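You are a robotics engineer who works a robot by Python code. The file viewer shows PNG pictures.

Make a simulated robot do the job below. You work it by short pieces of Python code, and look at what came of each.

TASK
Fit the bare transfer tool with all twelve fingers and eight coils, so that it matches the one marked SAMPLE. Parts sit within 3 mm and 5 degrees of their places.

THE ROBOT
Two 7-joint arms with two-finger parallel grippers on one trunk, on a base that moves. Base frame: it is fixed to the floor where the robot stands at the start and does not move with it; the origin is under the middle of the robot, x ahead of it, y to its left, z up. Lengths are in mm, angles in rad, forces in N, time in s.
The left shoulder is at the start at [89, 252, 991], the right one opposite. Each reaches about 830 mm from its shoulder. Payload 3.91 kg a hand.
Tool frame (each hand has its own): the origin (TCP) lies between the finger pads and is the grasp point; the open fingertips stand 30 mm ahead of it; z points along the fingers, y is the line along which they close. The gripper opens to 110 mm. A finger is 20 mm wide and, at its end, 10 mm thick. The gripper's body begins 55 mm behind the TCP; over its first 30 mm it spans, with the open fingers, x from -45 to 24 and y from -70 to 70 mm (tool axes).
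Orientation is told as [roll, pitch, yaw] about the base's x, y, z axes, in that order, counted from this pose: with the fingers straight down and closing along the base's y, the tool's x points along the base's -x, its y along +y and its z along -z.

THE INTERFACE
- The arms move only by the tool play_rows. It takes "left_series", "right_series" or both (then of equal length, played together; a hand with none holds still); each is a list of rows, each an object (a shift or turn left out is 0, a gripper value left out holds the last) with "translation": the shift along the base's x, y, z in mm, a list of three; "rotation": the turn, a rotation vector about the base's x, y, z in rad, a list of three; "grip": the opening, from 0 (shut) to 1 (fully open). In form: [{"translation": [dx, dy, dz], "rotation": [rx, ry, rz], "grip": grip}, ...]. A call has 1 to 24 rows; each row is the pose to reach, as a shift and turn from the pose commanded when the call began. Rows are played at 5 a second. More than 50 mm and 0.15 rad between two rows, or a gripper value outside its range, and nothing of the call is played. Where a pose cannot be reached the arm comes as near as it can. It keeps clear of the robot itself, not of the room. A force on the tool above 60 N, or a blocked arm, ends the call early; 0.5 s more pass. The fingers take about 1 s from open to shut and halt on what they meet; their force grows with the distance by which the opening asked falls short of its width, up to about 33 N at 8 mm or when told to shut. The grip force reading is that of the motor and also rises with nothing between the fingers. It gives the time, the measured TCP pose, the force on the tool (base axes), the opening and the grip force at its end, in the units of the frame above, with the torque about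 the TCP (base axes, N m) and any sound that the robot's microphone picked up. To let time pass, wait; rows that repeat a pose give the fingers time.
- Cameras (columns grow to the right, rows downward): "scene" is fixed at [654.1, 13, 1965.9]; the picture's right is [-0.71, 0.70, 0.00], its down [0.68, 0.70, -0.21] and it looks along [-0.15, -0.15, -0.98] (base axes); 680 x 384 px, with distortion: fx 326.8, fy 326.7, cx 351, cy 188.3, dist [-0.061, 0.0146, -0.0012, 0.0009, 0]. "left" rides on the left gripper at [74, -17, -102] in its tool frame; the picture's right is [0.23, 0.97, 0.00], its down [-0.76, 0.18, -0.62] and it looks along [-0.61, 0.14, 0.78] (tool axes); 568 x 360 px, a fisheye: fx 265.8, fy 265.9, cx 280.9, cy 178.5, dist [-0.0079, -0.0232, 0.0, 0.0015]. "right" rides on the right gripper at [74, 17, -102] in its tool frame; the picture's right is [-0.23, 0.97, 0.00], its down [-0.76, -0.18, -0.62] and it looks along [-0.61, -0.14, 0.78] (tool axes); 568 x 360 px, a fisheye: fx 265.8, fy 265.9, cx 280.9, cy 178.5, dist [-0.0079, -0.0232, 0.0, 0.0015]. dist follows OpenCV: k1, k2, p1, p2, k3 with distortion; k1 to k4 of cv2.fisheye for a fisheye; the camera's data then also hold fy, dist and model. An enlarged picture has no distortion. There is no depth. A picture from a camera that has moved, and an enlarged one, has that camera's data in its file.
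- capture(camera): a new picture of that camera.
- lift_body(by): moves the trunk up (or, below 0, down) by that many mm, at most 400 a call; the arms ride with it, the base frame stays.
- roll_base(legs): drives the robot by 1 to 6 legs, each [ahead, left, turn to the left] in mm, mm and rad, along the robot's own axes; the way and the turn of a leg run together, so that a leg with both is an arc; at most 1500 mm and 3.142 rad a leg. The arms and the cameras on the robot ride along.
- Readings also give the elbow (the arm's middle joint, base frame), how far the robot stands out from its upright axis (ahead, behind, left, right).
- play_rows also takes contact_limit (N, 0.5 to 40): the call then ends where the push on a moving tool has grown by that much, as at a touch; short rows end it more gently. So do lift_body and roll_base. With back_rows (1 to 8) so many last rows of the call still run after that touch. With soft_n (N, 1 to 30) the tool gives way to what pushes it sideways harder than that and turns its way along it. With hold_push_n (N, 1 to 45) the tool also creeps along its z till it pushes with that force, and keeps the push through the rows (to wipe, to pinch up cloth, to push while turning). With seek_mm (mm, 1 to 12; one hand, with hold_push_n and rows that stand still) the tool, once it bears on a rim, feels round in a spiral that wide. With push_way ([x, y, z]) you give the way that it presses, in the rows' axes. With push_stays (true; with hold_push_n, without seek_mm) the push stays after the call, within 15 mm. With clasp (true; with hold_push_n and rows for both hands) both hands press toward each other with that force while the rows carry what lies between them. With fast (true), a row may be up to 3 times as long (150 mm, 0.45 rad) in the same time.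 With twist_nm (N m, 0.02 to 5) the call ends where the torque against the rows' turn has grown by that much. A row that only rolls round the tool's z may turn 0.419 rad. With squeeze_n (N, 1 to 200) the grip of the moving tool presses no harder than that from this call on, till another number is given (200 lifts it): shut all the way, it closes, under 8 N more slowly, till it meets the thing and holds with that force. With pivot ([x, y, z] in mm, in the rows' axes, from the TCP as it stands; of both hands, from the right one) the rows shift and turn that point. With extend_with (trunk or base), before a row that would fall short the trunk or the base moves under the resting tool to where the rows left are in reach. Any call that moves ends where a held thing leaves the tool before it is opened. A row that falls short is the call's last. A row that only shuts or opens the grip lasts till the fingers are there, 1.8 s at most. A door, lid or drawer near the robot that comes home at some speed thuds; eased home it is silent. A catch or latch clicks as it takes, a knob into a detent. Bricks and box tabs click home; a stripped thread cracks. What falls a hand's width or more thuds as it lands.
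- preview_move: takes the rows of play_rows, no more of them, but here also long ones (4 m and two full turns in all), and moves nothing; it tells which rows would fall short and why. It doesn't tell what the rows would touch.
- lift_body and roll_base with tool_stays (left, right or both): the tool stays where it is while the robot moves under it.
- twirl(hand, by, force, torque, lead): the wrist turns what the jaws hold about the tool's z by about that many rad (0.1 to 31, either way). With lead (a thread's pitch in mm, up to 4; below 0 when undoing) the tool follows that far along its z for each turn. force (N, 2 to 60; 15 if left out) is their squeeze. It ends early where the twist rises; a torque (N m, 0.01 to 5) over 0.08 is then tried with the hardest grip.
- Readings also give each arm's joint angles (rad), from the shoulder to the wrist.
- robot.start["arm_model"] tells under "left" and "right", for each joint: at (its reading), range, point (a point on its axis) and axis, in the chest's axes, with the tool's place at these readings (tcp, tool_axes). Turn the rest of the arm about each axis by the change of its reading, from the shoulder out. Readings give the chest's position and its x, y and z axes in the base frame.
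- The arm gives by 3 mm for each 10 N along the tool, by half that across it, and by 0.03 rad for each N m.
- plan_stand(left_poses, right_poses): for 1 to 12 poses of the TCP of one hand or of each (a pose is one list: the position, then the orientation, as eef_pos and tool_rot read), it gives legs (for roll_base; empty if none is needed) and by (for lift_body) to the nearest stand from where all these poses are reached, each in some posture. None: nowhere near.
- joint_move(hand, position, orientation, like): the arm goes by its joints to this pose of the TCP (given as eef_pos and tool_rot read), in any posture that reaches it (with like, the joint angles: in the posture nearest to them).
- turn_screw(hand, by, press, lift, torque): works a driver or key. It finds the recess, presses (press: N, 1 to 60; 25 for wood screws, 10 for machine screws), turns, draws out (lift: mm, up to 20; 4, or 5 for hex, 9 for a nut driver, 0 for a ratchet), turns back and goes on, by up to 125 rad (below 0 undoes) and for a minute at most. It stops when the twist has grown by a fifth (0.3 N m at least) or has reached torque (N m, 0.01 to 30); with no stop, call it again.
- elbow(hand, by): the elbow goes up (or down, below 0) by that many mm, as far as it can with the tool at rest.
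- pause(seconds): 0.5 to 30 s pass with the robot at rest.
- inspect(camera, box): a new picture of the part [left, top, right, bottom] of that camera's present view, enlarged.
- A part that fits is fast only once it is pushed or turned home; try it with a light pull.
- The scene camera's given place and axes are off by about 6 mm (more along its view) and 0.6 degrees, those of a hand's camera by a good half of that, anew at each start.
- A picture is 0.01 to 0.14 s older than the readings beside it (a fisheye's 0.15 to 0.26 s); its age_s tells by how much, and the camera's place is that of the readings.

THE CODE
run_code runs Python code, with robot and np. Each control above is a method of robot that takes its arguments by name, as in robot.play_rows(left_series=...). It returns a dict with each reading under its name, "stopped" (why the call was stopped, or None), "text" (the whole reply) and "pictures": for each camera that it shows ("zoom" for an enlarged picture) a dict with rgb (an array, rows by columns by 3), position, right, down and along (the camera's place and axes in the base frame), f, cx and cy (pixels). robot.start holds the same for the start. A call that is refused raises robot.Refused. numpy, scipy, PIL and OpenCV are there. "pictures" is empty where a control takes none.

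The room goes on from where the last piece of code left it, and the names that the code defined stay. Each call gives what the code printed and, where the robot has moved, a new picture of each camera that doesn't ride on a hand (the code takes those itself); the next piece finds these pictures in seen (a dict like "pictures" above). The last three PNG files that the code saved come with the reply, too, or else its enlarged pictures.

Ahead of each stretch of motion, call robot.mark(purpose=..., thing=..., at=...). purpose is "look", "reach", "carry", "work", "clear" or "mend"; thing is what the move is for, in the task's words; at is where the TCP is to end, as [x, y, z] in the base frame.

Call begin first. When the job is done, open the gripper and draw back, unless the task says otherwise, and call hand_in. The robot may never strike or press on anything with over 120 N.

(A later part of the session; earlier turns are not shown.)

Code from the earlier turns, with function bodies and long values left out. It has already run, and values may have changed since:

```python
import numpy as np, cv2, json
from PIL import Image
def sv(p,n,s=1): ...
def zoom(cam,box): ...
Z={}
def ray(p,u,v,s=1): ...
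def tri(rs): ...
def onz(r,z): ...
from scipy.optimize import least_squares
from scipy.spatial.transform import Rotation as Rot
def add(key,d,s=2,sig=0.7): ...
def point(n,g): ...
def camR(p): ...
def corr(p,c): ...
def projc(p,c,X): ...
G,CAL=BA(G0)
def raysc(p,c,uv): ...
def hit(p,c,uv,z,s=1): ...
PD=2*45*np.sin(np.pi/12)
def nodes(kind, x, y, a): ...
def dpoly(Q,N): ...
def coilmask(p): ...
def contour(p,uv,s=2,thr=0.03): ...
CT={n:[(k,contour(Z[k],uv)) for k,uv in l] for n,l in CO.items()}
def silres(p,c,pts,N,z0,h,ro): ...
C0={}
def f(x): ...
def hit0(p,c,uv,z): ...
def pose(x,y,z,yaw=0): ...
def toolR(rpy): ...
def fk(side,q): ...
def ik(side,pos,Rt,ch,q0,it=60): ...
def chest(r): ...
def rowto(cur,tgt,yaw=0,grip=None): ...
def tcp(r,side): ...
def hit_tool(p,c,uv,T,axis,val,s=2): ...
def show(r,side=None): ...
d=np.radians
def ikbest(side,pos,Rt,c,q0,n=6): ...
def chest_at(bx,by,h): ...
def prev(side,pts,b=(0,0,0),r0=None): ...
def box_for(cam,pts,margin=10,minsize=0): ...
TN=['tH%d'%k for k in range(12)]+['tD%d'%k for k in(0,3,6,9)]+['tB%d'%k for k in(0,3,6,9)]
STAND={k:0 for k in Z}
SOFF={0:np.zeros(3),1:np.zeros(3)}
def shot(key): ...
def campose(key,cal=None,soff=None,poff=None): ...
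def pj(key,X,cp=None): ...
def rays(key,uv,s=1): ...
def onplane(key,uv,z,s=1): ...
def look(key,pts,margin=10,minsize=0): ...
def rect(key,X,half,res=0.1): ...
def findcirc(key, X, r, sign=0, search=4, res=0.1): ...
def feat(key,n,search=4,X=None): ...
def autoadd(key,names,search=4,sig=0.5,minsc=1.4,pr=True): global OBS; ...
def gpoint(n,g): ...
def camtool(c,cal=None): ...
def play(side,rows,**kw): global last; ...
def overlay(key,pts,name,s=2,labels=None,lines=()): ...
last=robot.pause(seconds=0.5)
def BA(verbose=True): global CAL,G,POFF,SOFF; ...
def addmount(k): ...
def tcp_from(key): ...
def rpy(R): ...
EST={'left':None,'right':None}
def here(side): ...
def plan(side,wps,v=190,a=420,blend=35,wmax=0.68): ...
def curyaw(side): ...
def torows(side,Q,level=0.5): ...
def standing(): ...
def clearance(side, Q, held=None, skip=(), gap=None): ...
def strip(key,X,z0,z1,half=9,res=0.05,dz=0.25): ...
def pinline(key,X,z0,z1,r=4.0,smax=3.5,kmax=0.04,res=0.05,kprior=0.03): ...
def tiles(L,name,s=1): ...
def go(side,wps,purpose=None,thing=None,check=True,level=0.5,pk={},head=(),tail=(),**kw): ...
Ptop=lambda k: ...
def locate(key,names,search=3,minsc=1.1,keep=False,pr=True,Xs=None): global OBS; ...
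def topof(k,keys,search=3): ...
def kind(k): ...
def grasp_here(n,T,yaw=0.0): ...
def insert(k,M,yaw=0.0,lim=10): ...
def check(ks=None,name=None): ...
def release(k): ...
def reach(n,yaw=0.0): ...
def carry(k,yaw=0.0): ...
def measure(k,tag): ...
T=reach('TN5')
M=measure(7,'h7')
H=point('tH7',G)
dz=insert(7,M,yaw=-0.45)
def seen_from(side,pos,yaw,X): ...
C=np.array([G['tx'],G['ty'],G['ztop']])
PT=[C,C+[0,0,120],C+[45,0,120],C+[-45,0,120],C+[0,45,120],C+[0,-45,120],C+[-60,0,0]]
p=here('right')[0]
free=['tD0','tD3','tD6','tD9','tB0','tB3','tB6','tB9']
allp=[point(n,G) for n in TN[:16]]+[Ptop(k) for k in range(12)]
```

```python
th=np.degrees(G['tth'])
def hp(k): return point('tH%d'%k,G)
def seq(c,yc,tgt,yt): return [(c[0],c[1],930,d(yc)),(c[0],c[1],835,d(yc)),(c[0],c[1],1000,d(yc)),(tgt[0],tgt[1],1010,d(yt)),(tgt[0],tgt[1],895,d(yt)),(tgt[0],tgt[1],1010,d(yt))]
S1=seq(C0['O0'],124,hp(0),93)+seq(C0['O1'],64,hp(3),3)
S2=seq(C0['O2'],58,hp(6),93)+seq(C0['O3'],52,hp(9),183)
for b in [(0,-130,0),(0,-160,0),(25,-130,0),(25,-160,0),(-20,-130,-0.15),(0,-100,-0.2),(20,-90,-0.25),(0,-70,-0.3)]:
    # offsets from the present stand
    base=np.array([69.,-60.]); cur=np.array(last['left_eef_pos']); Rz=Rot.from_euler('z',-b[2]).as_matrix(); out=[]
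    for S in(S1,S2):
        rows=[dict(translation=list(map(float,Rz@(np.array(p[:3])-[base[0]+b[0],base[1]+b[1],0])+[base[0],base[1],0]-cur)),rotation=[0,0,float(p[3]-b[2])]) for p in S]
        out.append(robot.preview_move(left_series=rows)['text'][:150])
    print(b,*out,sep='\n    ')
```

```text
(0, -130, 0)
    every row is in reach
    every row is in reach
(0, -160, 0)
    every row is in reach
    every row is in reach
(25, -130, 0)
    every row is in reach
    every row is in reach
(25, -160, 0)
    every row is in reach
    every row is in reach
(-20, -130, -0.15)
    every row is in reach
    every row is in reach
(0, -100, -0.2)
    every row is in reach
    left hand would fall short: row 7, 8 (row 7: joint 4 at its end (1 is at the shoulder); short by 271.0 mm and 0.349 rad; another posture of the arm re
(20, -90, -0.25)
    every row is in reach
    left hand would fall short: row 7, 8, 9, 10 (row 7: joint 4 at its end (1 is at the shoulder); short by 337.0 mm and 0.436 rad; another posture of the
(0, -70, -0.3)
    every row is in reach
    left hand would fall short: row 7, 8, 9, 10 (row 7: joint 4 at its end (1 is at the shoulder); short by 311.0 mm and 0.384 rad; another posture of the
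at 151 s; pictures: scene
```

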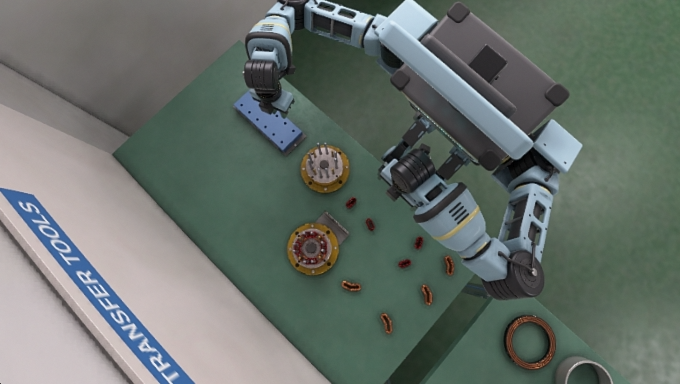

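```python
robot.mark(purpose='reach',thing='stand for the coils',at=[430,-19,1131])
last=robot.roll_base(legs=[[15,-145,0]],tool_stays='left'); show(last)
CUR=2; SOFF[2]=np.zeros(3)
def silres(key,pts,N,z0,h,ro):
    o,dd=rays(key,pts); zz=np.linspace(z0,z0+h,16)
    Q=o[None,None,:2]+dd[None,:,:2]*((zz[:,None]-o[2])/dd[None,:,2])[...,None]
    return dpolym(Q,N).min(0)-ro
def dpolym(Q,N):
    # distance from the centre line, with a mitred bend
    D=dpoly(Q,N)
    if len(N)==3:
        t1=(N[1]-N[0])/PD; t2=(N[2]-N[1])/PD; q=Q-N[1]
        w=(q@t1>0)&(q@t2<0); n1=np.array([t1[1],-t1[0]]); n2=np.array([t2[1],-t2[0]])
        D=np.where(w,np.maximum(np.abs(q@n1),np.abs(q@n2)),D)
    return D
names=list(C0)
def f(x):
    return np.concatenate([silres(k,pts,nodes(n[0],*x[5+3*i:8+3*i]),x[0],x[1] if n[0]=='R' else x[2],x[3] if n[0]=='R' else x[4]) for i,n in enumerate(names) for k,pts in CT[n]])
s=least_squares(f,np.r_[801,15,15,10.5,10.5,np.concatenate([C0[n] for n in names])],loss='soft_l1',f_scale=0.3)
print(s.x[:5],np.std(s.fun)); ZT=s.x[0]
for i,n in enumerate(names): C0[n]=s.x[5+3*i:8+3*i]; print(n,C0[n],np.degrees(C0[n][2])%360)
```

```text
left pos [429.6, -20.4, 1131.7] rot [0.0, 0.0, 0.004] F [0.8, -0.3, -0.5] gap 109.9 gf 0.0 q [2.323, 0.831, -1.339, 2.225, -1.108, 1.796, -1.669]
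right pos [504.4, -595.2, 1059.0] rot [0.009, 0.0, 0.347] F [1.0, -0.4, 0.4] gap 23.8 gf 0.0 q [1.852, 1.269, -1.098, 1.988, 1.67, -1.888, 0.379]
t 154.2 stopped None chest [124.1, -205.1, 1164.4] {}
[799.63  15.59  15.03  10.41  10.62] 0.2525345365251557
R0 [ 501.23 -120.23    1.56] 89.54021232100769
R1 [508.12 -16.53   5.94] 340.43936574681663
R2 [431.26 149.65   5.17] 296.4773006225937
R3 [518.61 164.13   1.13] 64.53582513844734
O0 [708.93  89.51   0.59] 33.64518129364491
O1 [700.9  260.15   2.69] 153.92530937193354
O2 [536.88 293.16   2.58] 147.55764465885196
O3 [409.37 281.59   2.48] 141.86748160442005
at 154 s; pictures: scene
```

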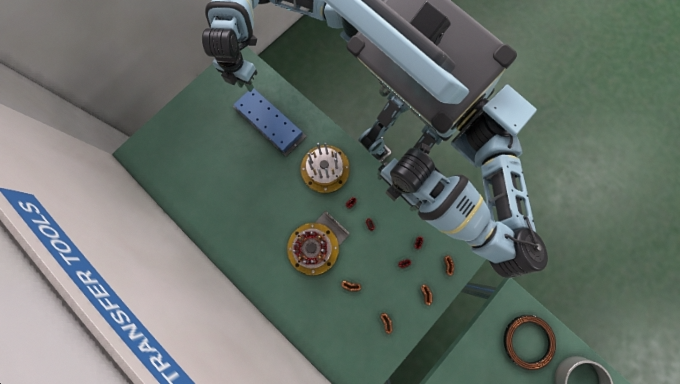

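```python
def coilpts(n,c,z0=None): 
    N=nodes(n[0],*c); z0=ZT if z0 is None else z0
    return [np.r_[q+e,z] for q in N for e in([11,11],[-11,11],[11,-11],[-11,-11]) for z in(z0,z0+15)]
def outline(kind,c,r,z):
    N=nodes(kind,*c); L=[]
    def side(N):
        out=[]; t=(N[1]-N[0])/PD; n=np.array([t[1],-t[0]]); out.append(N[0]+n*r)
        if len(N)==3:
            t2=(N[2]-N[1])/PD; n2=np.array([t2[1],-t2[0]]); m=(n+n2)/(1+n@n2); out.append(N[1]+m*r); t,n=t2,n2
        for a in np.linspace(0,np.pi,15): out.append(N[-1]+r*(n*np.cos(a)+t*np.sin(a)))
        return out
    L=side(N)+side(N[::-1]); L.append(L[0]); return np.c_[np.array(L),np.full(len(L),z)]
def coil_lines(kind,c,z0): return [outline(kind,c,10.5,z0+15),outline(kind,c,5.3,z0+15),outline(kind,c,10.5,z0)]
def jawmask(key,gap):
    # picture regions hidden by the jaws and the gripper's body
    cp=camtool(key[0]); m=np.zeros(Z[key]['rgb'].shape[:2],np.uint8); h=gap/2
    for x0,x1,y0,y1,z0,z1 in [(-11,11,h-1,h+11,-45,30.5),(-11,11,h-1,h+16,-45,2),(-11,11,-h-11,-h+1,-45,30.5),(-11,11,-h-16,-h+1,-45,2),(-30,25,-70,70,-75,-53)]:
        B=np.array([[x,y,z] for x in(x0,x1) for y in(y0,y1) for z in(z0,z1)],float)
        cv2.fillConvexPoly(m,cv2.convexHull(np.round(pj(key,B,cp)).astype(np.int32)),1)
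    return cv2.dilate(m,np.ones((7,7),np.uint8))
def fitcoil(key,n,c0,gap,z0=None,freez=True,thr=None):
    z0=ZT if z0 is None else z0; p=Z[key]; m=coilmask(p); k=3
    thr=thr if thr is not None else (0.06 if n[0]=='O' else 0.08)
    mb=(cv2.resize(m,None,fx=k,fy=k,interpolation=cv2.INTER_CUBIC)>thr).astype(np.uint8)
    mb=cv2.morphologyEx(mb,cv2.MORPH_CLOSE,np.ones((5,5),np.uint8))
    cs,_=cv2.findContours(mb,cv2.RETR_LIST,cv2.CHAIN_APPROX_NONE); pts=(np.vstack([c[:,0] for c in cs if len(c)>100]).astype(float)+.5)/k-.5
    jm=jawmask(key,gap); H_,W_=jm.shape; ij=np.clip(np.round(pts).astype(int),0,[W_-1,H_-1])
    pts=pts[(jm[ij[:,1],ij[:,0]]==0)&(ij.min(1)>2)&(ij[:,0]<W_-3)&(ij[:,1]<H_-3)][::4]
    x=np.r_[c0,z0]
    for gate,fs in((3.6,1.0),(1.5,0.3),(0.7,0.15)):
        r=silres(key,pts,nodes(n[0],*x[:3]),x[3],15,10.5); use=pts[np.abs(r)<gate]
        s=least_squares(lambda x:np.r_[silres(key,use,nodes(n[0],*x[:3]),x[3],15,10.5),(x[3]-z0)*(0.3 if freez else 30)],x,loss='soft_l1',f_scale=fs,x_scale=[1,1,.03,1]); x=s.x
    print('  fit',n,x[:2],'a %.1f'%np.degrees(x[2]),'z %.1f'%x[3],'n',len(use),'rms %.2f'%np.std(s.fun),'moved',x[:2]-c0[:2],'%.1f deg'%np.degrees(x[2]-c0[2]))
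    return x
PICKYAW=dict(O0=124,O1=64,O2=58,O3=52,R0=180,R1=70,R2=26,R3=155)
def gripat(n,c):
    y=c[2]-np.pi/2; y+=np.pi*np.round((d(PICKYAW[n])-y)/np.pi)
    e=np.array([np.cos(c[2]),np.sin(c[2])]); return (np.array(c[:2])-e*(1.34 if n[0]=='O' else 0)),y
OPEN=0.36
def cname(n): return ('orange' if n[0]=='O' else 'red')+' coil'
def seecoil(n):
    key='l_'+n; look(key,coilpts(n,C0[n]),22); addmount(key)
    x=fitcoil(key,n,C0[n],last['left_finger_gap']); T=tcp_from(key); print('  tcp',T[0],rpy(T[1]),last['left_eef_pos'])
    overlay(key,[],'a.png',s=1.5,lines=coil_lines(n[0],x[:3],x[3])); return x,T
n='O1'; g,y=gripat(n,C0[n])
w=[(g[0]-20,g[1]-20,960,y,OPEN),(g[0],g[1],868,y,OPEN)]
print(clearance('left',plan('left',w,blend=60)))
go('left',w,'reach','orange coil',pk=dict(blend=60,v=200),tail=[None]*3)
x,T=seecoil(n)
```

```text
{'jaw': (173.6, 's4'), 'body': (190.3, 's4')}
  t 158.5 left [702.1, 261.7, 866.7] [0.001, -0.003, 1.112] F [-0.5, -0.6, 0.9] M [0.0, 0.0, 0.02] gap 39.8 gf 0.1  ["left joints allow a turn about the tool's z of: [1.047, -4.887]"]
  fit O1 [699.5 260.2] a 154.0 z 798.2 n 605 rms 0.16 moved [-1.4   0.05] 0.1 deg
  tcp [701.19 260.65 867.6 ] [ 0.   -0.    1.11] [702.1, 261.7, 866.7]
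at 159 s; pictures: scene, a.png
```

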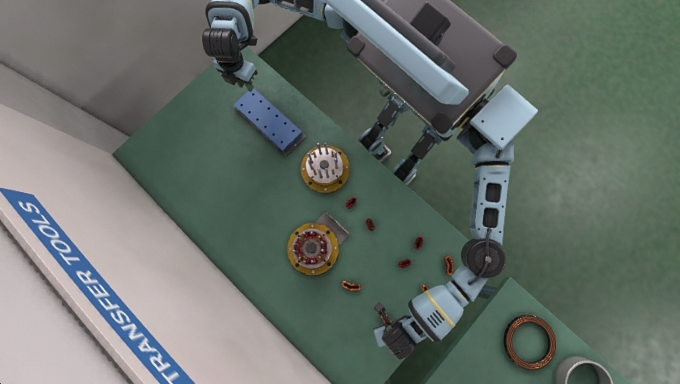

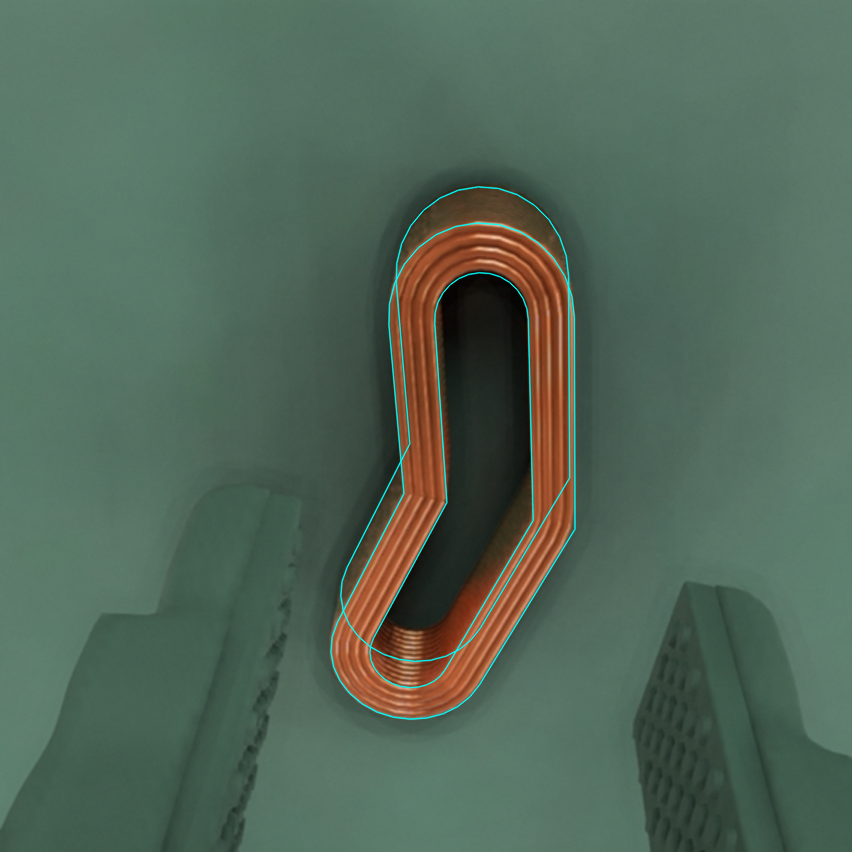

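```python
def pickcoil(n,x,T):
    g,y=gripat(n,x[:3]); EST['left']=(last,*T); zt=0.5*(x[3]+ZT-1.0)
    go('left',[(g[0],g[1],zt+35,y,OPEN)],'reach',cname(n),pk=dict(v=80,a=250),tail=[0.0,None,None],squeeze_n=15)
    return inhand(n,x)
def inhand(n,x):
    key='l_'+n+'g'; look(key,coilpts(n,x[:3]),18); addmount(key)
    x2=fitcoil(key,n,x[:3],last['left_finger_gap']+1,z0=x[3]); T=tcp_from(key)
    pc=T[1].T@(np.array([x2[0],x2[1],x2[3]])-T[0]); da=x2[2]-rpy(T[1])[2]
    print('  in hand',pc,'angle %.1f'%(np.degrees(da)%360),'tilt',rpy(T[1])[:2]*1000)
    overlay(key,[],'a.png',s=1.5,lines=coil_lines(n[0],x2[:3],x2[3])); return pc,da
IH=pickcoil(n,x,T)
```

```text
t 161.2 left [701.8, 261.0, 832.1] [0.002, -0.004, 1.119] F [-0.2, -0.4, -0.5] M [0.04, -0.07, 0.01] gap 23.3 gf 13.1  ["left joints allow a turn about the tool's z of: [1.047, -4.887]"]
  fit O1 [697.69 260.8 ] a 155.1 z 800.9 n 365 rms 0.20 moved [-1.81  0.61] 1.0 deg
  in hand [ 0.72  2.06 32.51] angle 90.9 tilt [ 1.37 -2.53]
at 161 s; pictures: scene, a.png
```

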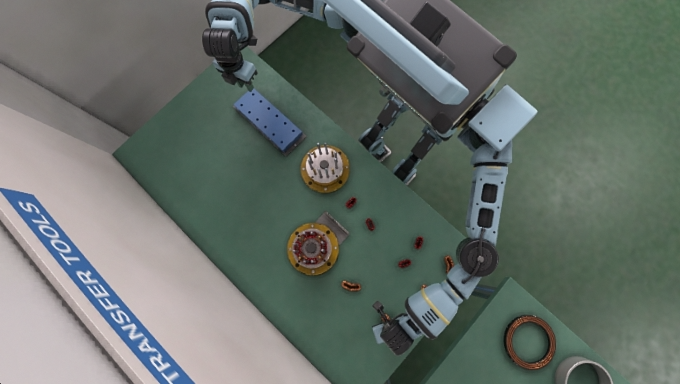

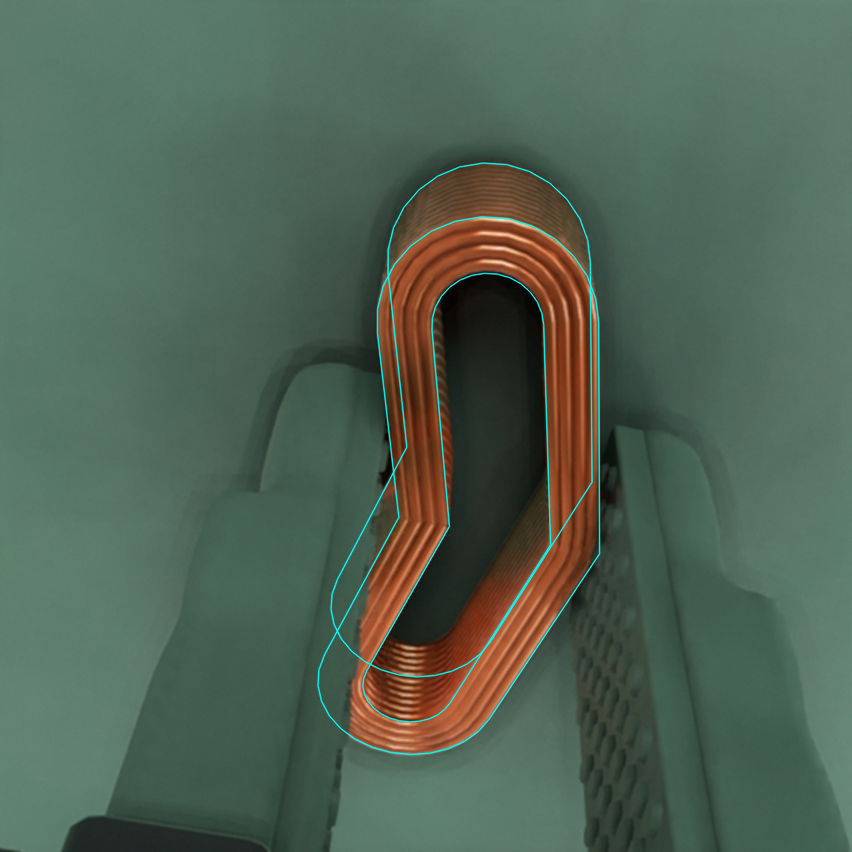

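```python
ZP=G['zPl']+0.5
def coiltarget(kind,k):
    if kind=='O': return np.array([*hp(k)[:2],G['tth']+k*np.pi/6])
    return np.array([*((hp(k)+hp(k+1))/2)[:2],G['tth']+(k+.5)*np.pi/6])
def handfor(c,IH,ynear,kind):
    pc,da=IH; y=c[2]-da; per=2*np.pi if kind=='O' else np.pi; y+=per*np.round((ynear-y)/per)
    return c[:2]-(toolR([0,0,y])@pc)[:2],y
def carrycoil(n,k,IH,ynear):
    c=coiltarget(n[0],k); g,y=handfor(c,IH,d(ynear),n[0]); p=here('left')[0]; y0=curyaw('left'); zh=ZP+6+IH[0][2]
    u=(g-p[:2]); D=np.linalg.norm(u); u/=D; m=g-u*min(130,D*0.8)
    w=[(p[0],p[1],p[2]+(90 if D>300 else 160),y0,0),(m[0],m[1],zh+22,y0+(y-y0)*0.85,0),(g[0],g[1],zh+22,y,0),(g[0],g[1],zh,y,0)]
    pk=dict(blend=[45,50,18],v=215,wmax=0.72); Q=plan('left',w,**pk)
    for q in Q:
        for cc in(C[:2],np.array([G['sx'],G['sy']])):
            assert np.linalg.norm(q[:2]-cc)>100 or q[2]>=zh-0.5,q
    print('  clear',clearance('left',Q,gap=24),len(Q))
    if len(Q)>21:
        go('left',w,'carry',cname(n)+' to its fingers on the transfer tool',pk=pk) if len(Q)<=24 else 1/0
        settle()
    else: go('left',w,'carry',cname(n)+' to its fingers on the transfer tool',pk=pk,tail=[None]*3)
def settle():
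    global last
    e=EST['left']; last=robot.pause(seconds=0.5)
DOTS=['tD0','tD3','tD6','tD9','tB0','tB3','tB6','tB9']
TOPS=['sP%d'%k for k in range(12)]
PT={k:Ptop(k)+[0,0,0.5] for k in range(12)}
def lineup(n,k,IH,tag):
    c=coiltarget(n[0],k); ks=[(k-1)%12,k,(k+1)%12] if n[0]=='O' else [k,k+1]
    kl,kr='l_'+tag,'r_'+tag
    look(kl,[point(m,G) for m in DOTS[:4]]+list(PT.values()),10); addmount(kl)
    locate(kl,DOTS+TOPS,Xs=[point(m,G) for m in DOTS]+[PT[j] for j in range(12)],search=4,minsc=1.3)
    T=tcp_from(kl); cw=T[0]+T[1]@IH[0]; a=rpy(T[1])[2]+IH[1]
    err=np.r_[cw[:2]-c[:2],(a-c[2]+np.pi/2)%np.pi-np.pi/2]
    print('  tcp',T[0],'tilt',rpy(T[1])[:2]*1000,'coil off',err[:2],'%.1f deg'%np.degrees(err[2]),'gap over tips %.1f'%(cw[2]-ZP))
    L=coil_lines(n[0],[cw[0],cw[1],a],cw[2])
    overlay(kl,[point(m,G) for m in DOTS]+list(PT.values()),'a.png',s=1.7,lines=L)
    look(kr,[point(m,G) for m in DOTS[:4]]+list(PT.values())+coilpts(n,c,cw[2]),4)
    locate(kr,DOTS+TOPS,Xs=[point(m,G) for m in DOTS]+[PT[j] for j in range(12)],search=4,minsc=1.3)
    look(kr+'p',coilpts(n,c,cw[2])+[PT[j] for j in ks],6,minsize=70)
    overlay(kr+'p',[PT[j] for j in ks],'b.png',s=1.5,lines=L)
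    return T,err,cw
carrycoil(n,3,IH,3); LU=lineup(n,3,IH,'c3')
```

```text
clear {'jaw': (13.9, 'P2'), 'body': (90.7, 's4')} 20
  t 165.9 left [478.6, -235.6, 991.5] [-0.005, -0.002, 0.036] F [0.4, 0.1, -0.7] M [0.02, 0.0, 0.0] gap 23.3 gf 13.1  ["left joints allow a turn about the tool's z of: [1.396, -4.887]"]
  loc l_c3 11 of 20 shift [ 0.39  0.16 -1.49] [ 0.33  0.08 -0.02] rms 0.89
  tcp [ 479.09 -236.38  991.24] tilt [-5.28 -0.38] coil off [ 0.74 -0.84] 0.2 deg gap over tips 6.0
  loc r_c3 9 of 20 shift [ 1.09 -0.66 -0.34] [-0.69 -0.42 -0.75] rms 0.32
at 166 s; pictures: scene, a.png, b.png
```

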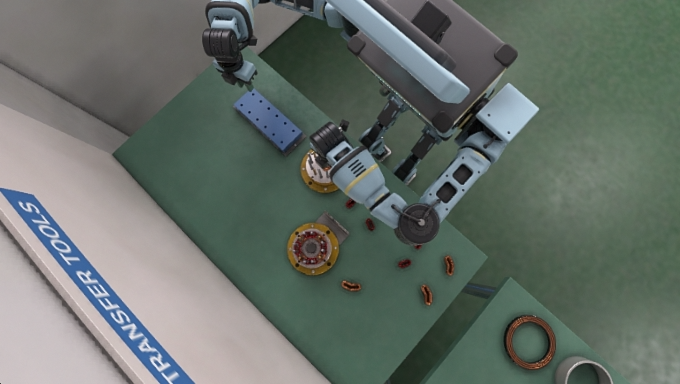

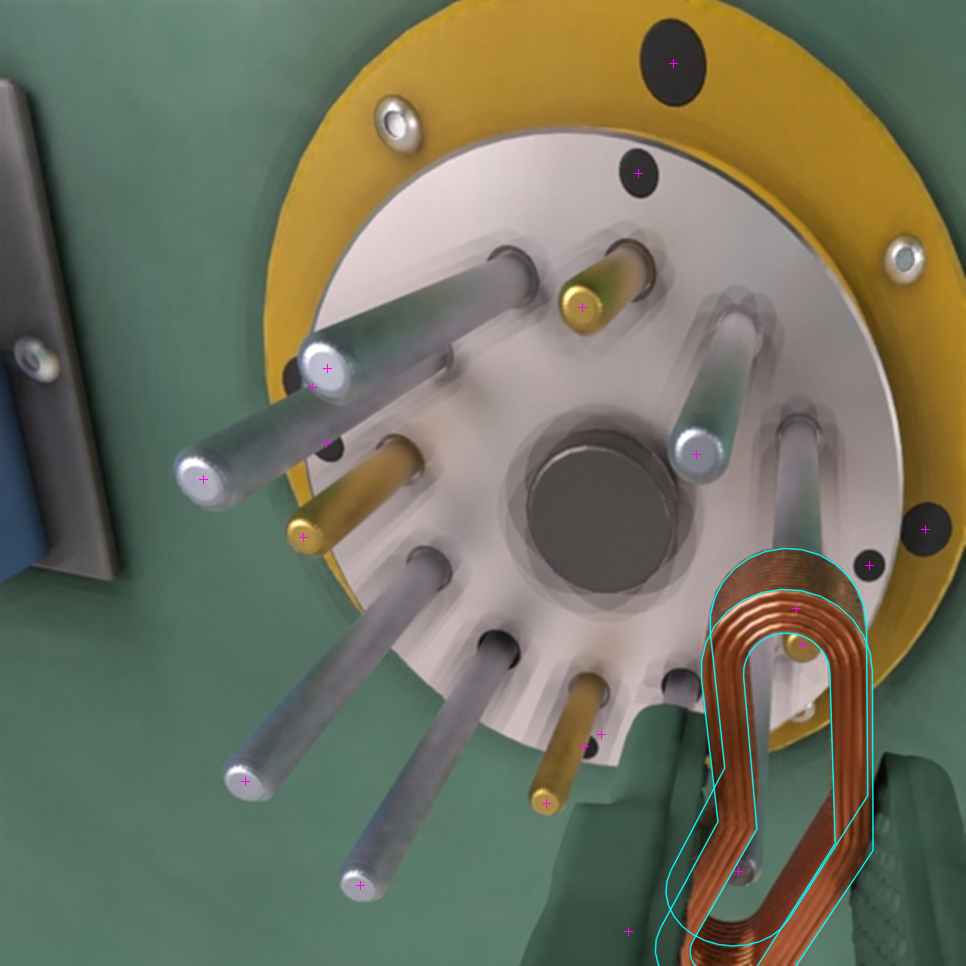

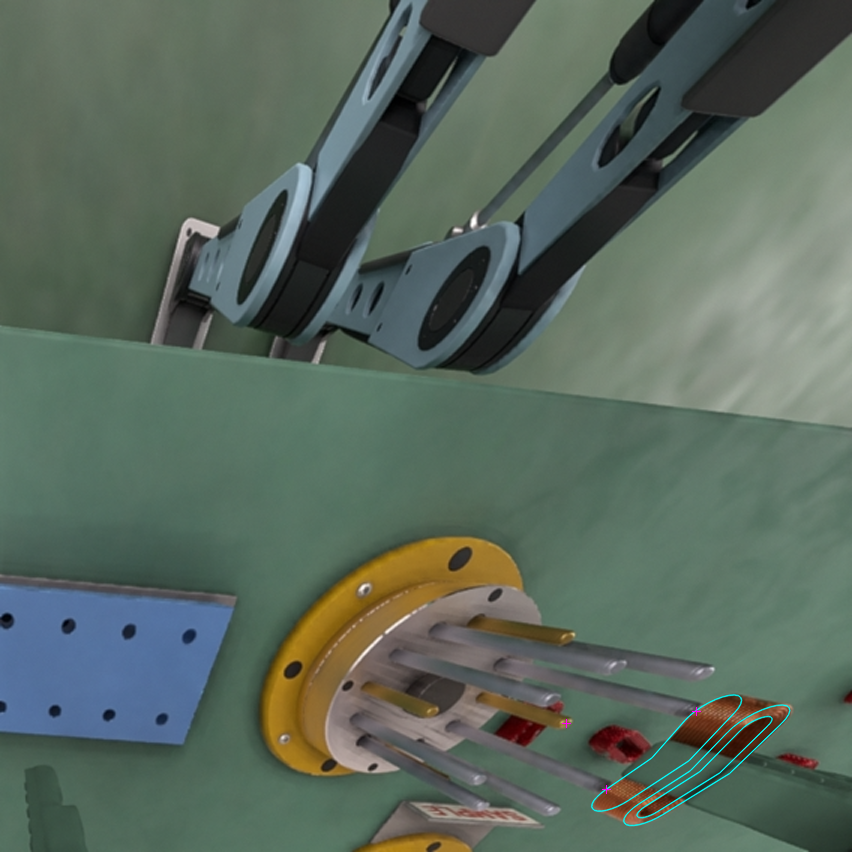

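```python
def lower(n,LU,IH,lim=6):
    T,err,cw=LU; EST['left']=(last,*T); p=T[0]; x,y=p[:2]-err[:2]; yw=curyaw('left')-err[2]
    assert np.linalg.norm(err[:2])<4 and abs(err[2])<0.06
    zend=ZP+2.5-55 if n[0]=='O' else max(ZP+2.5-55,G['ztop']+15+IH[0][2]-1.5)
    r=go('left',[(x,y,p[2]-2.5,yw,0),(x,y,zend,yw,0)],'carry','slide the '+cname(n)+' down its fingers',pk=dict(v=25,a=150,blend=1.5),contact_limit=lim)
    print('  coil bottom over the plate %.1f'%(r['left_eef_pos'][2]-IH[0][2]-G['ztop'])); return r
r=lower(n,LU,IH)
look('r_t',[point(m,G) for m in DOTS[:4]]+list(PT.values()),4); sv(Z['r_t'],'b.png',1.7)
sv(zoom('left',[170,40,400,270]),'a.png',1.5)
```

```text
t 170.3 left [478.5, -234.1, 900.7] [0.001, 0.001, 0.031] F [-0.3, 0.6, -0.6] M [0.0, -0.02, -0.02] gap 23.3 gf 13.2  ["left joints allow a turn about the tool's z of: [1.396, -4.538]"]
  coil bottom over the plate 15.0
at 170 s; pictures: scene, b.png, a.png
```

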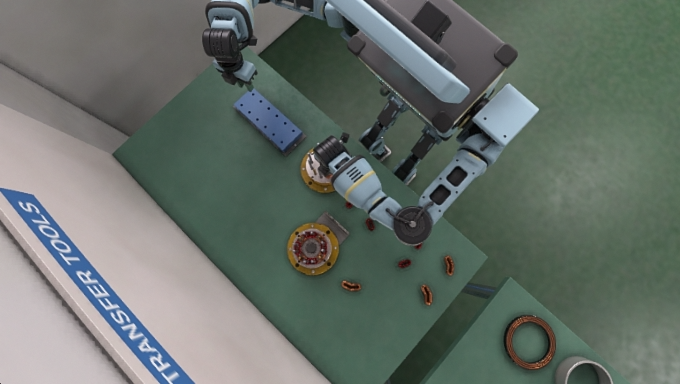

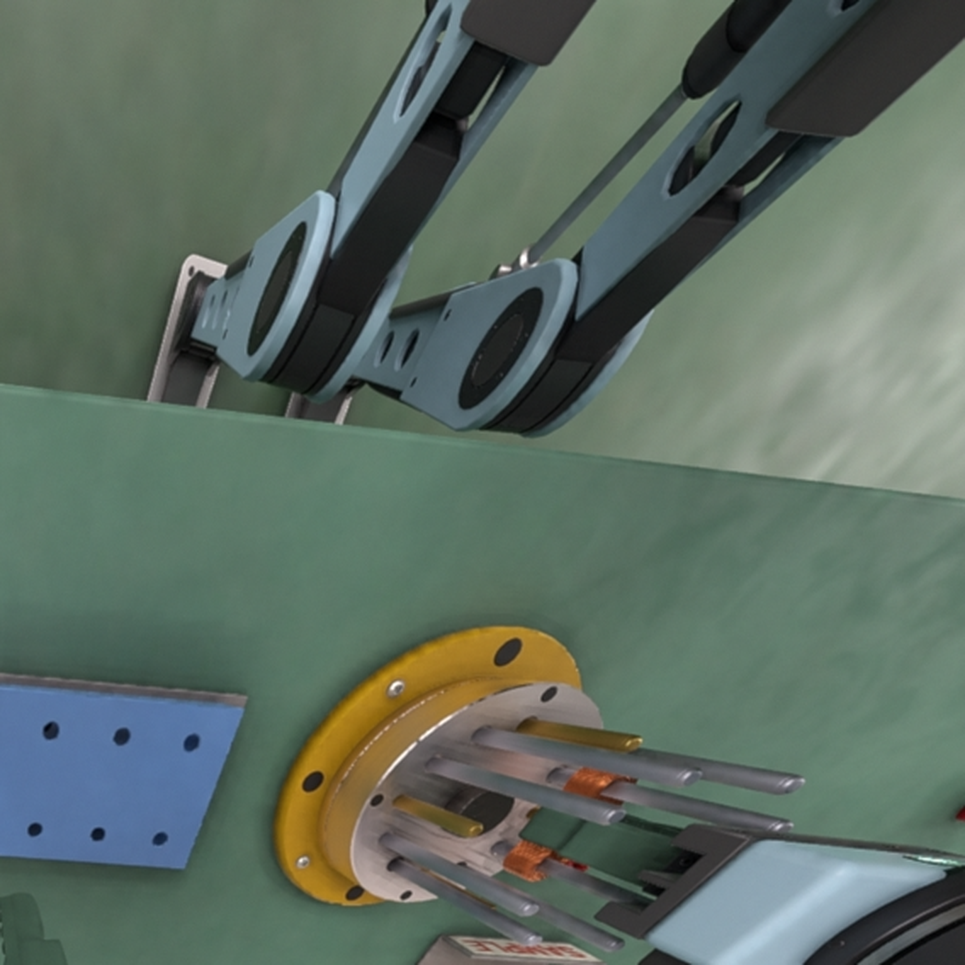

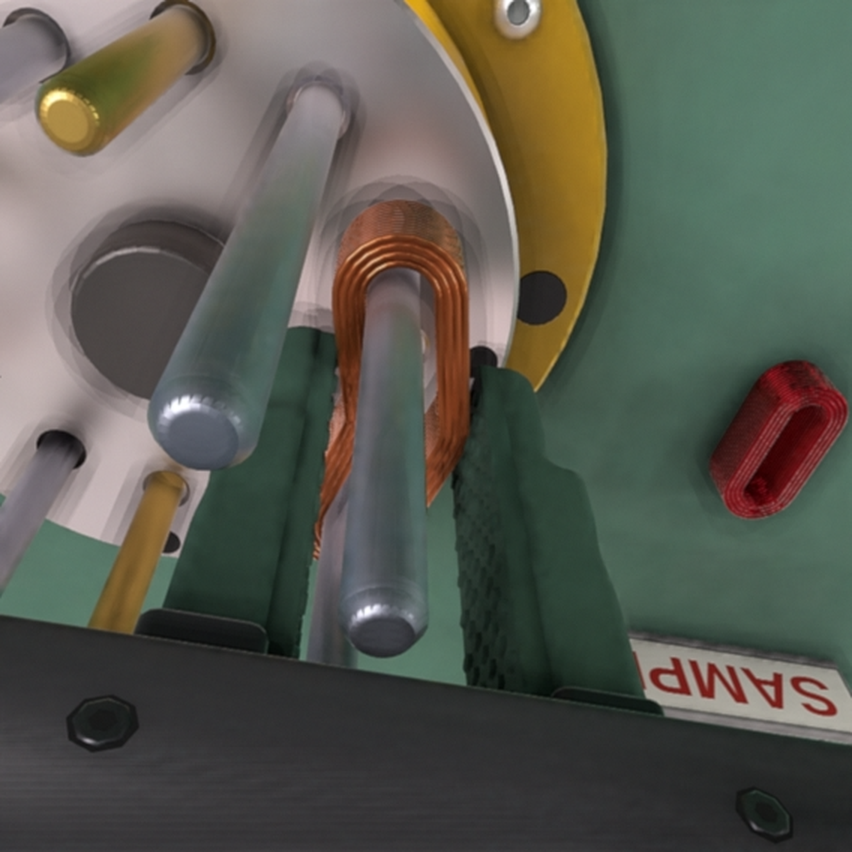

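```python
def letgo(n):
    p=last['left_eef_pos']; robot.mark(purpose='clear',thing=cname(n),at=p); e=EST['left']; was=last
    play('left',[dict(grip=0.33)])
    if e[0] is was: EST['left']=(last,e[1],e[2])
def reachcoil(n):
    g,y=gripat(n,C0[n]); p=here('left')[0]; y0=curyaw('left'); u=g-p[:2]; D=np.linalg.norm(u); u/=D
    m=p[:2]+u*min(150,D*0.85); m2=g-u*min(25,D*0.05)
    w=[(p[0],p[1],1012,y0,0.33),(m[0],m[1],1008,y0+(y-y0)*(0.35 if D>300 else 0.8),OPEN),(m2[0],m2[1],935,y,OPEN),(g[0],g[1],868,y,OPEN)]
    pk=dict(blend=[20,50,40],v=215,wmax=0.72); Q=plan('left',w,**pk); c=clearance('left',Q[np.argmax(Q[:,2]>p[2]+20):] if False else Q); print('  clear',c,len(Q))
    far=[q for q in Q if np.linalg.norm(q[:2]-p[:2])>2 or abs(q[3]-y0)>0.02]; assert far[0][2]>ZP+36,far[0]
    assert c['jaw'][0]>3
    if len(Q)>21: go('left',w,'reach',cname(n),pk=pk); settle()
    else: go('left',w,'reach',cname(n),pk=pk,tail=[None]*3)
def viewtool():
    look('s_t',allp,4); sv(Z['s_t'],'b.png',1.5)
    Z['r_t']=zoom('right',[440,45,530,135]); STAND['r_t']=CUR; sv(Z['r_t'],'c.png',1.5)
letgo(n); n='O2'; reachcoil(n); x,T=seecoil(n); viewtool()
```

```text
t 170.9 left [478.2, -234.5, 900.7] [0.001, 0.001, 0.031] F [0.5, -0.3, 0.8] M [0.0, 0.02, -0.02] gap 36.3 gf 0.1  ["left joints allow a turn about the tool's z of: [1.396, -4.538]"]
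  clear {'jaw': (10.9, 'P2'), 'body': (3.2, 'P1')} 21
  t 175.8 left [537.5, 291.5, 867.8] [-0.001, 0.0, 1.0] F [-0.6, 0.0, -0.2] M [0.02, 0.0, -0.02] gap 40.3 gf 0.0  ["left joints allow a turn about the tool's z of: [1.222, -4.712]"]
  fit O2 [534.49 292.34] a 147.7 z 800.6 n 599 rms 0.17 moved [-2.39 -0.81] 0.1 deg
  tcp [536.5  291.06 867.99] [-0.  0.  1.] [537.5, 291.5, 867.8]
at 176 s; pictures: scene, a.png, b.png, c.png
```

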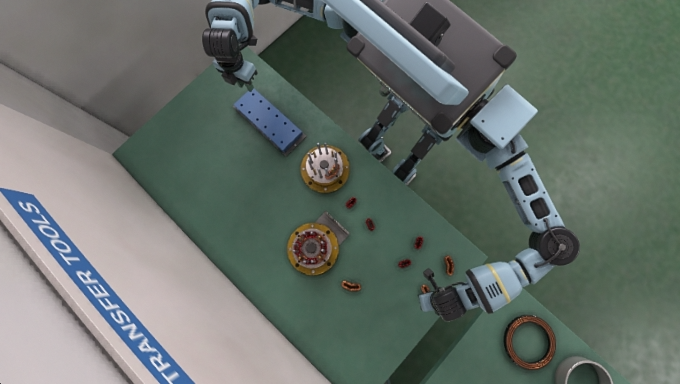

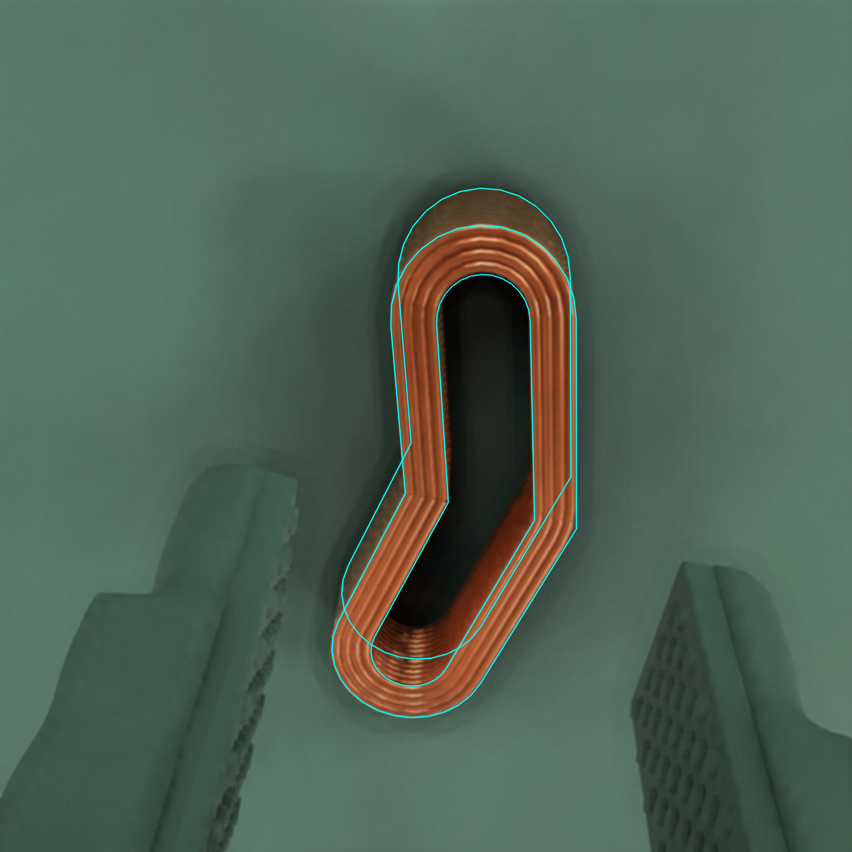

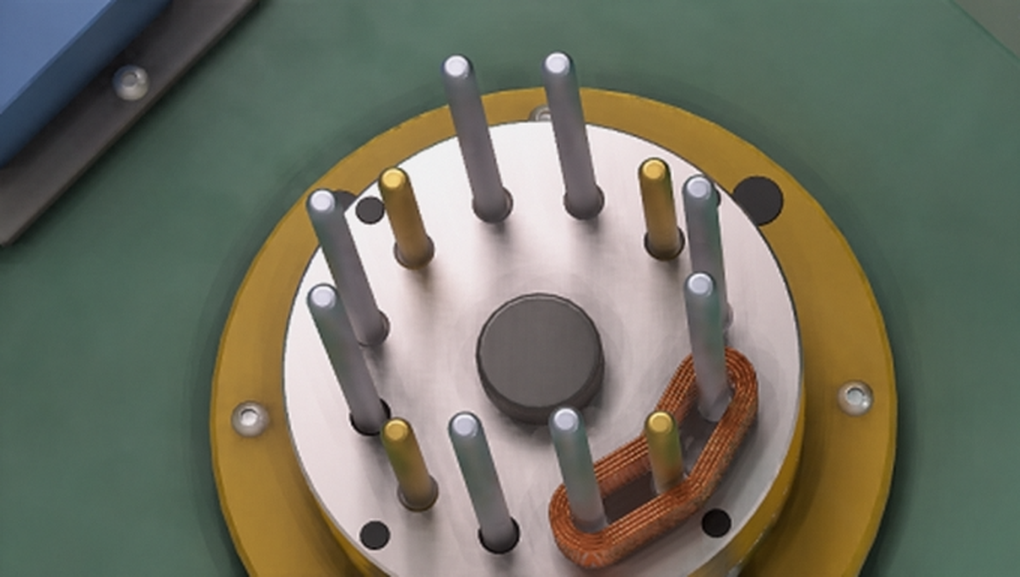

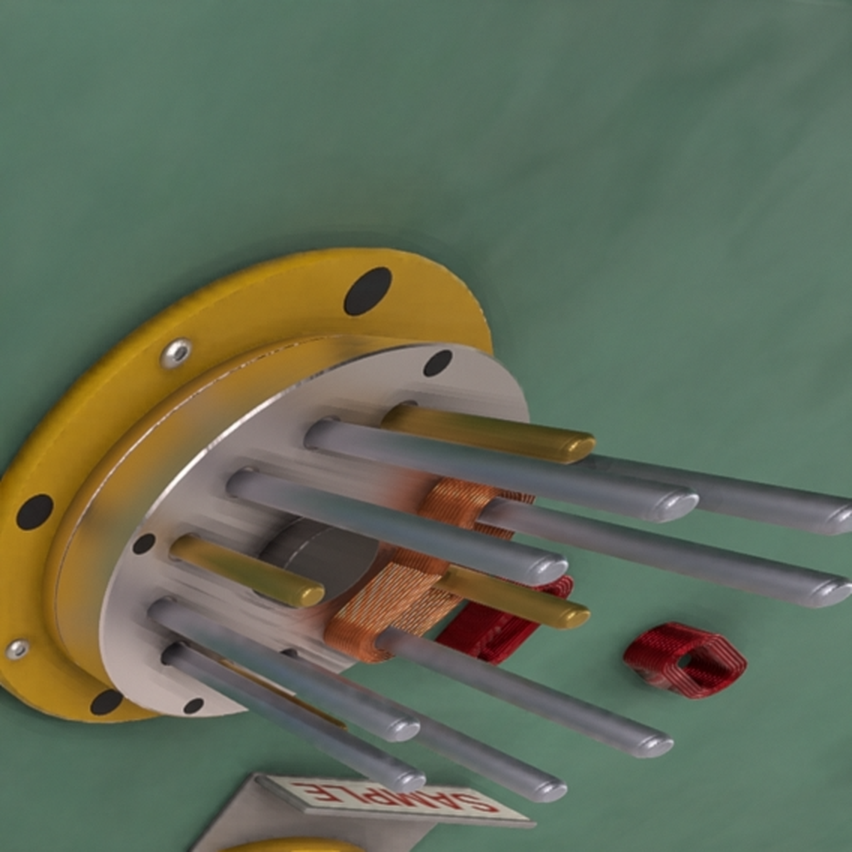

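```python
def pickcoil(n,x,T,up=36.5):
    g,y=gripat(n,x[:3]); EST['left']=(last,*T); zt=0.5*(x[3]+ZT)
    go('left',[(g[0],g[1],zt+up,y,OPEN)],'reach',cname(n),pk=dict(v=80,a=250),tail=[0.0,None,None],squeeze_n=15)
    assert 17<last['left_finger_gap']<27
    return inhand(n,x)
IH=pickcoil(n,x,T); Image.open('a.png').save('c.png')
carrycoil(n,6,IH,93); LU=lineup(n,6,IH,'c6')
```

```text
t 178.6 left [537.0, 293.4, 837.8] [0.003, 0.001, 1.01] F [0.3, 0.0, 0.0] M [0.03, 0.03, -0.02] gap 23.1 gf 12.9  ["left joints allow a turn about the tool's z of: [1.222, -4.712]"]
  fit O2 [534.11 293.93] a 147.8 z 800.4 n 377 rms 0.17 moved [-0.39  1.58] 0.1 deg
  in hand [ 0.18  2.14 36.73] angle 90.0 tilt [2.11 3.33]
  clear {'jaw': (17.1, 'P5'), 'body': (98.2, 'P2')} 20
  t 183.4 left [437.4, -281.0, 995.4] [0.003, 0.0, 1.616] F [-0.2, 0.5, -0.5] M [-0.01, 0.02, 0.0] gap 23.1 gf 12.5  ["left joints allow a turn about the tool's z of: [3.142, -2.793]"]
  loc l_c6 15 of 20 shift [ 2.72  0.66 -0.66] [-0.51 -2.23 -0.04] rms 0.85
  tcp [ 437.98 -279.35  994.03] tilt [2.04 1.82] coil off [1.05 1.1 ] -0.1 deg gap over tips 4.6
  loc r_c6 11 of 20 shift [ 0.99 -0.63 -0.27] [-0.81 -0.37 -1.03] rms 0.47
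at 183 s; pictures: scene, c.png, a.png, b.png
```

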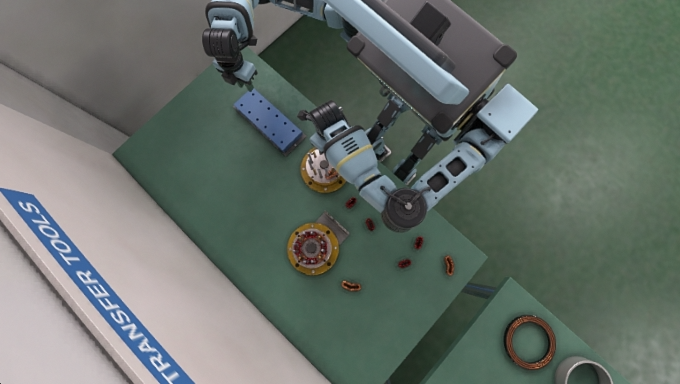

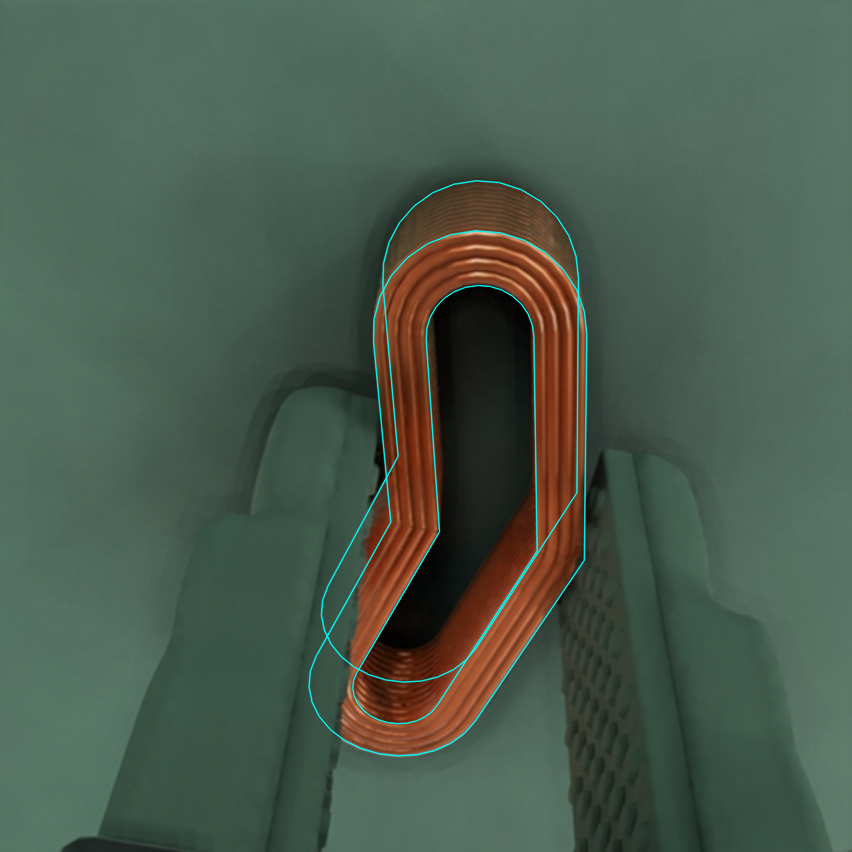

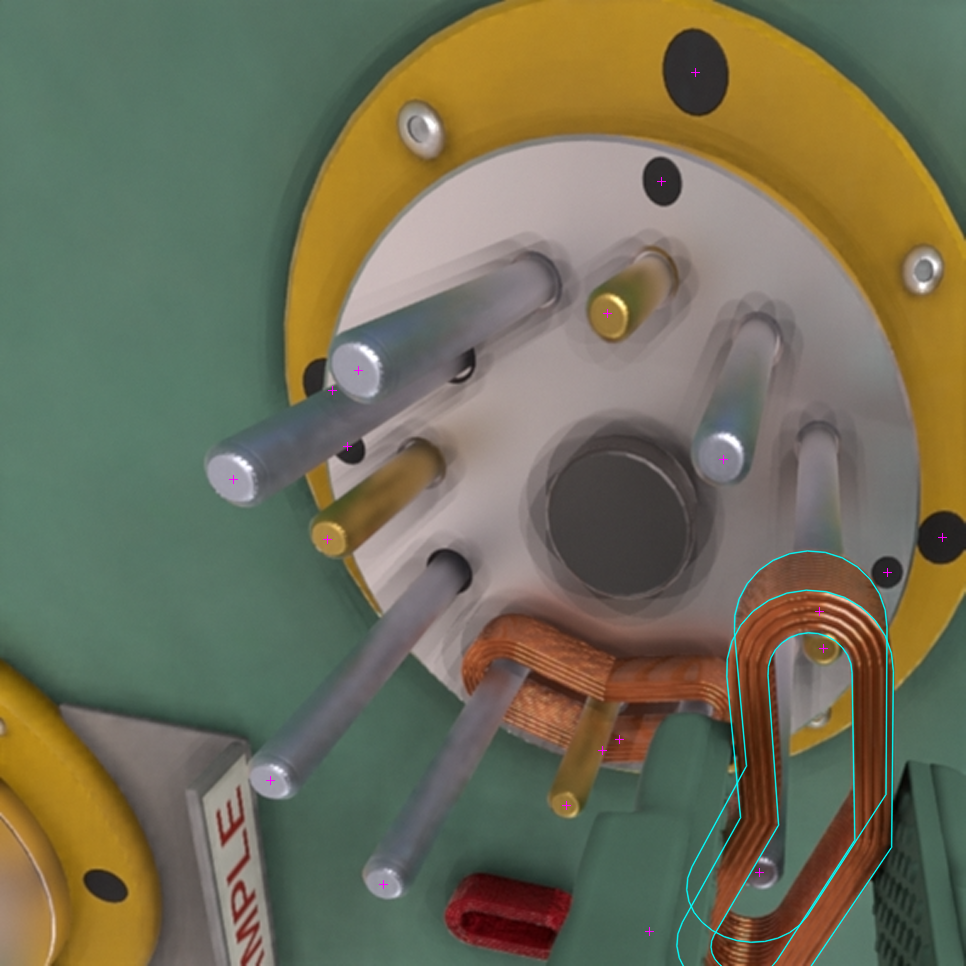

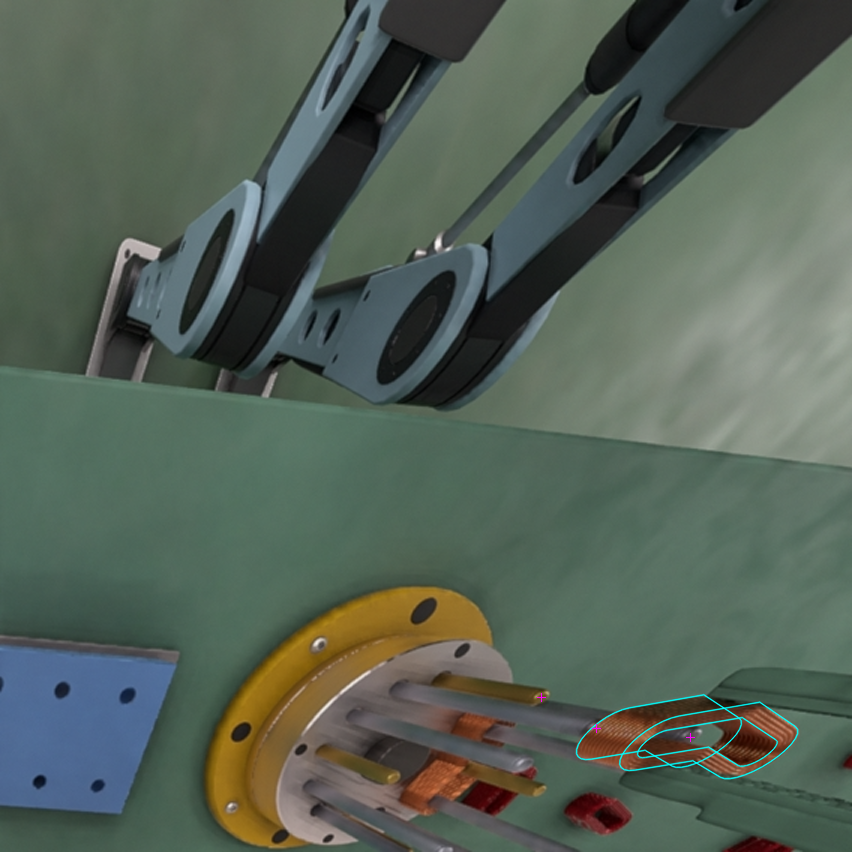

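```python
r=lower(n,LU,IH); assert not r['stopped'] and abs(r['left_ft_force'][2])<3
letgo(n); n='O0'; reachcoil(n); x,T=seecoil(n); viewtool()
```

```text
t 187.8 left [437.2, -280.9, 900.4] [0.001, 0.0, 1.616] F [0.4, -0.5, -0.6] M [0.01, -0.01, 0.0] gap 23.1 gf 13.1  ["left joints allow a turn about the tool's z of: [3.142, -2.793]"]
  coil bottom over the plate 10.5
  t 188.4 left [437.2, -281.0, 900.7] [0.001, 0.0, 1.616] F [-0.6, 0.9, 0.0] M [-0.01, -0.01, 0.04] gap 36.2 gf 0.0  ["left joints allow a turn about the tool's z of: [3.142, -2.793]"]
  clear {'jaw': (11.8, 'P6'), 'body': (3.1, 'P7')} 18
  t 192.7 left [706.5, 87.9, 869.1] [0.001, -0.001, 2.155] F [-0.6, -0.2, -1.1] M [0.02, 0.0, -0.01] gap 39.8 gf 0.2  ["left joints allow a turn about the tool's z of: [2.443, -3.491]"]
  fit O0 [705.37  87.14] a 33.6 z 800.2 n 552 rms 0.18 moved [-3.56 -2.38] -0.0 deg
  tcp [704.12  87.04 868.59] [-0.   -0.    2.16] [706.5, 87.9, 869.1]
at 193 s; pictures: scene, a.png, b.png, c.png
```

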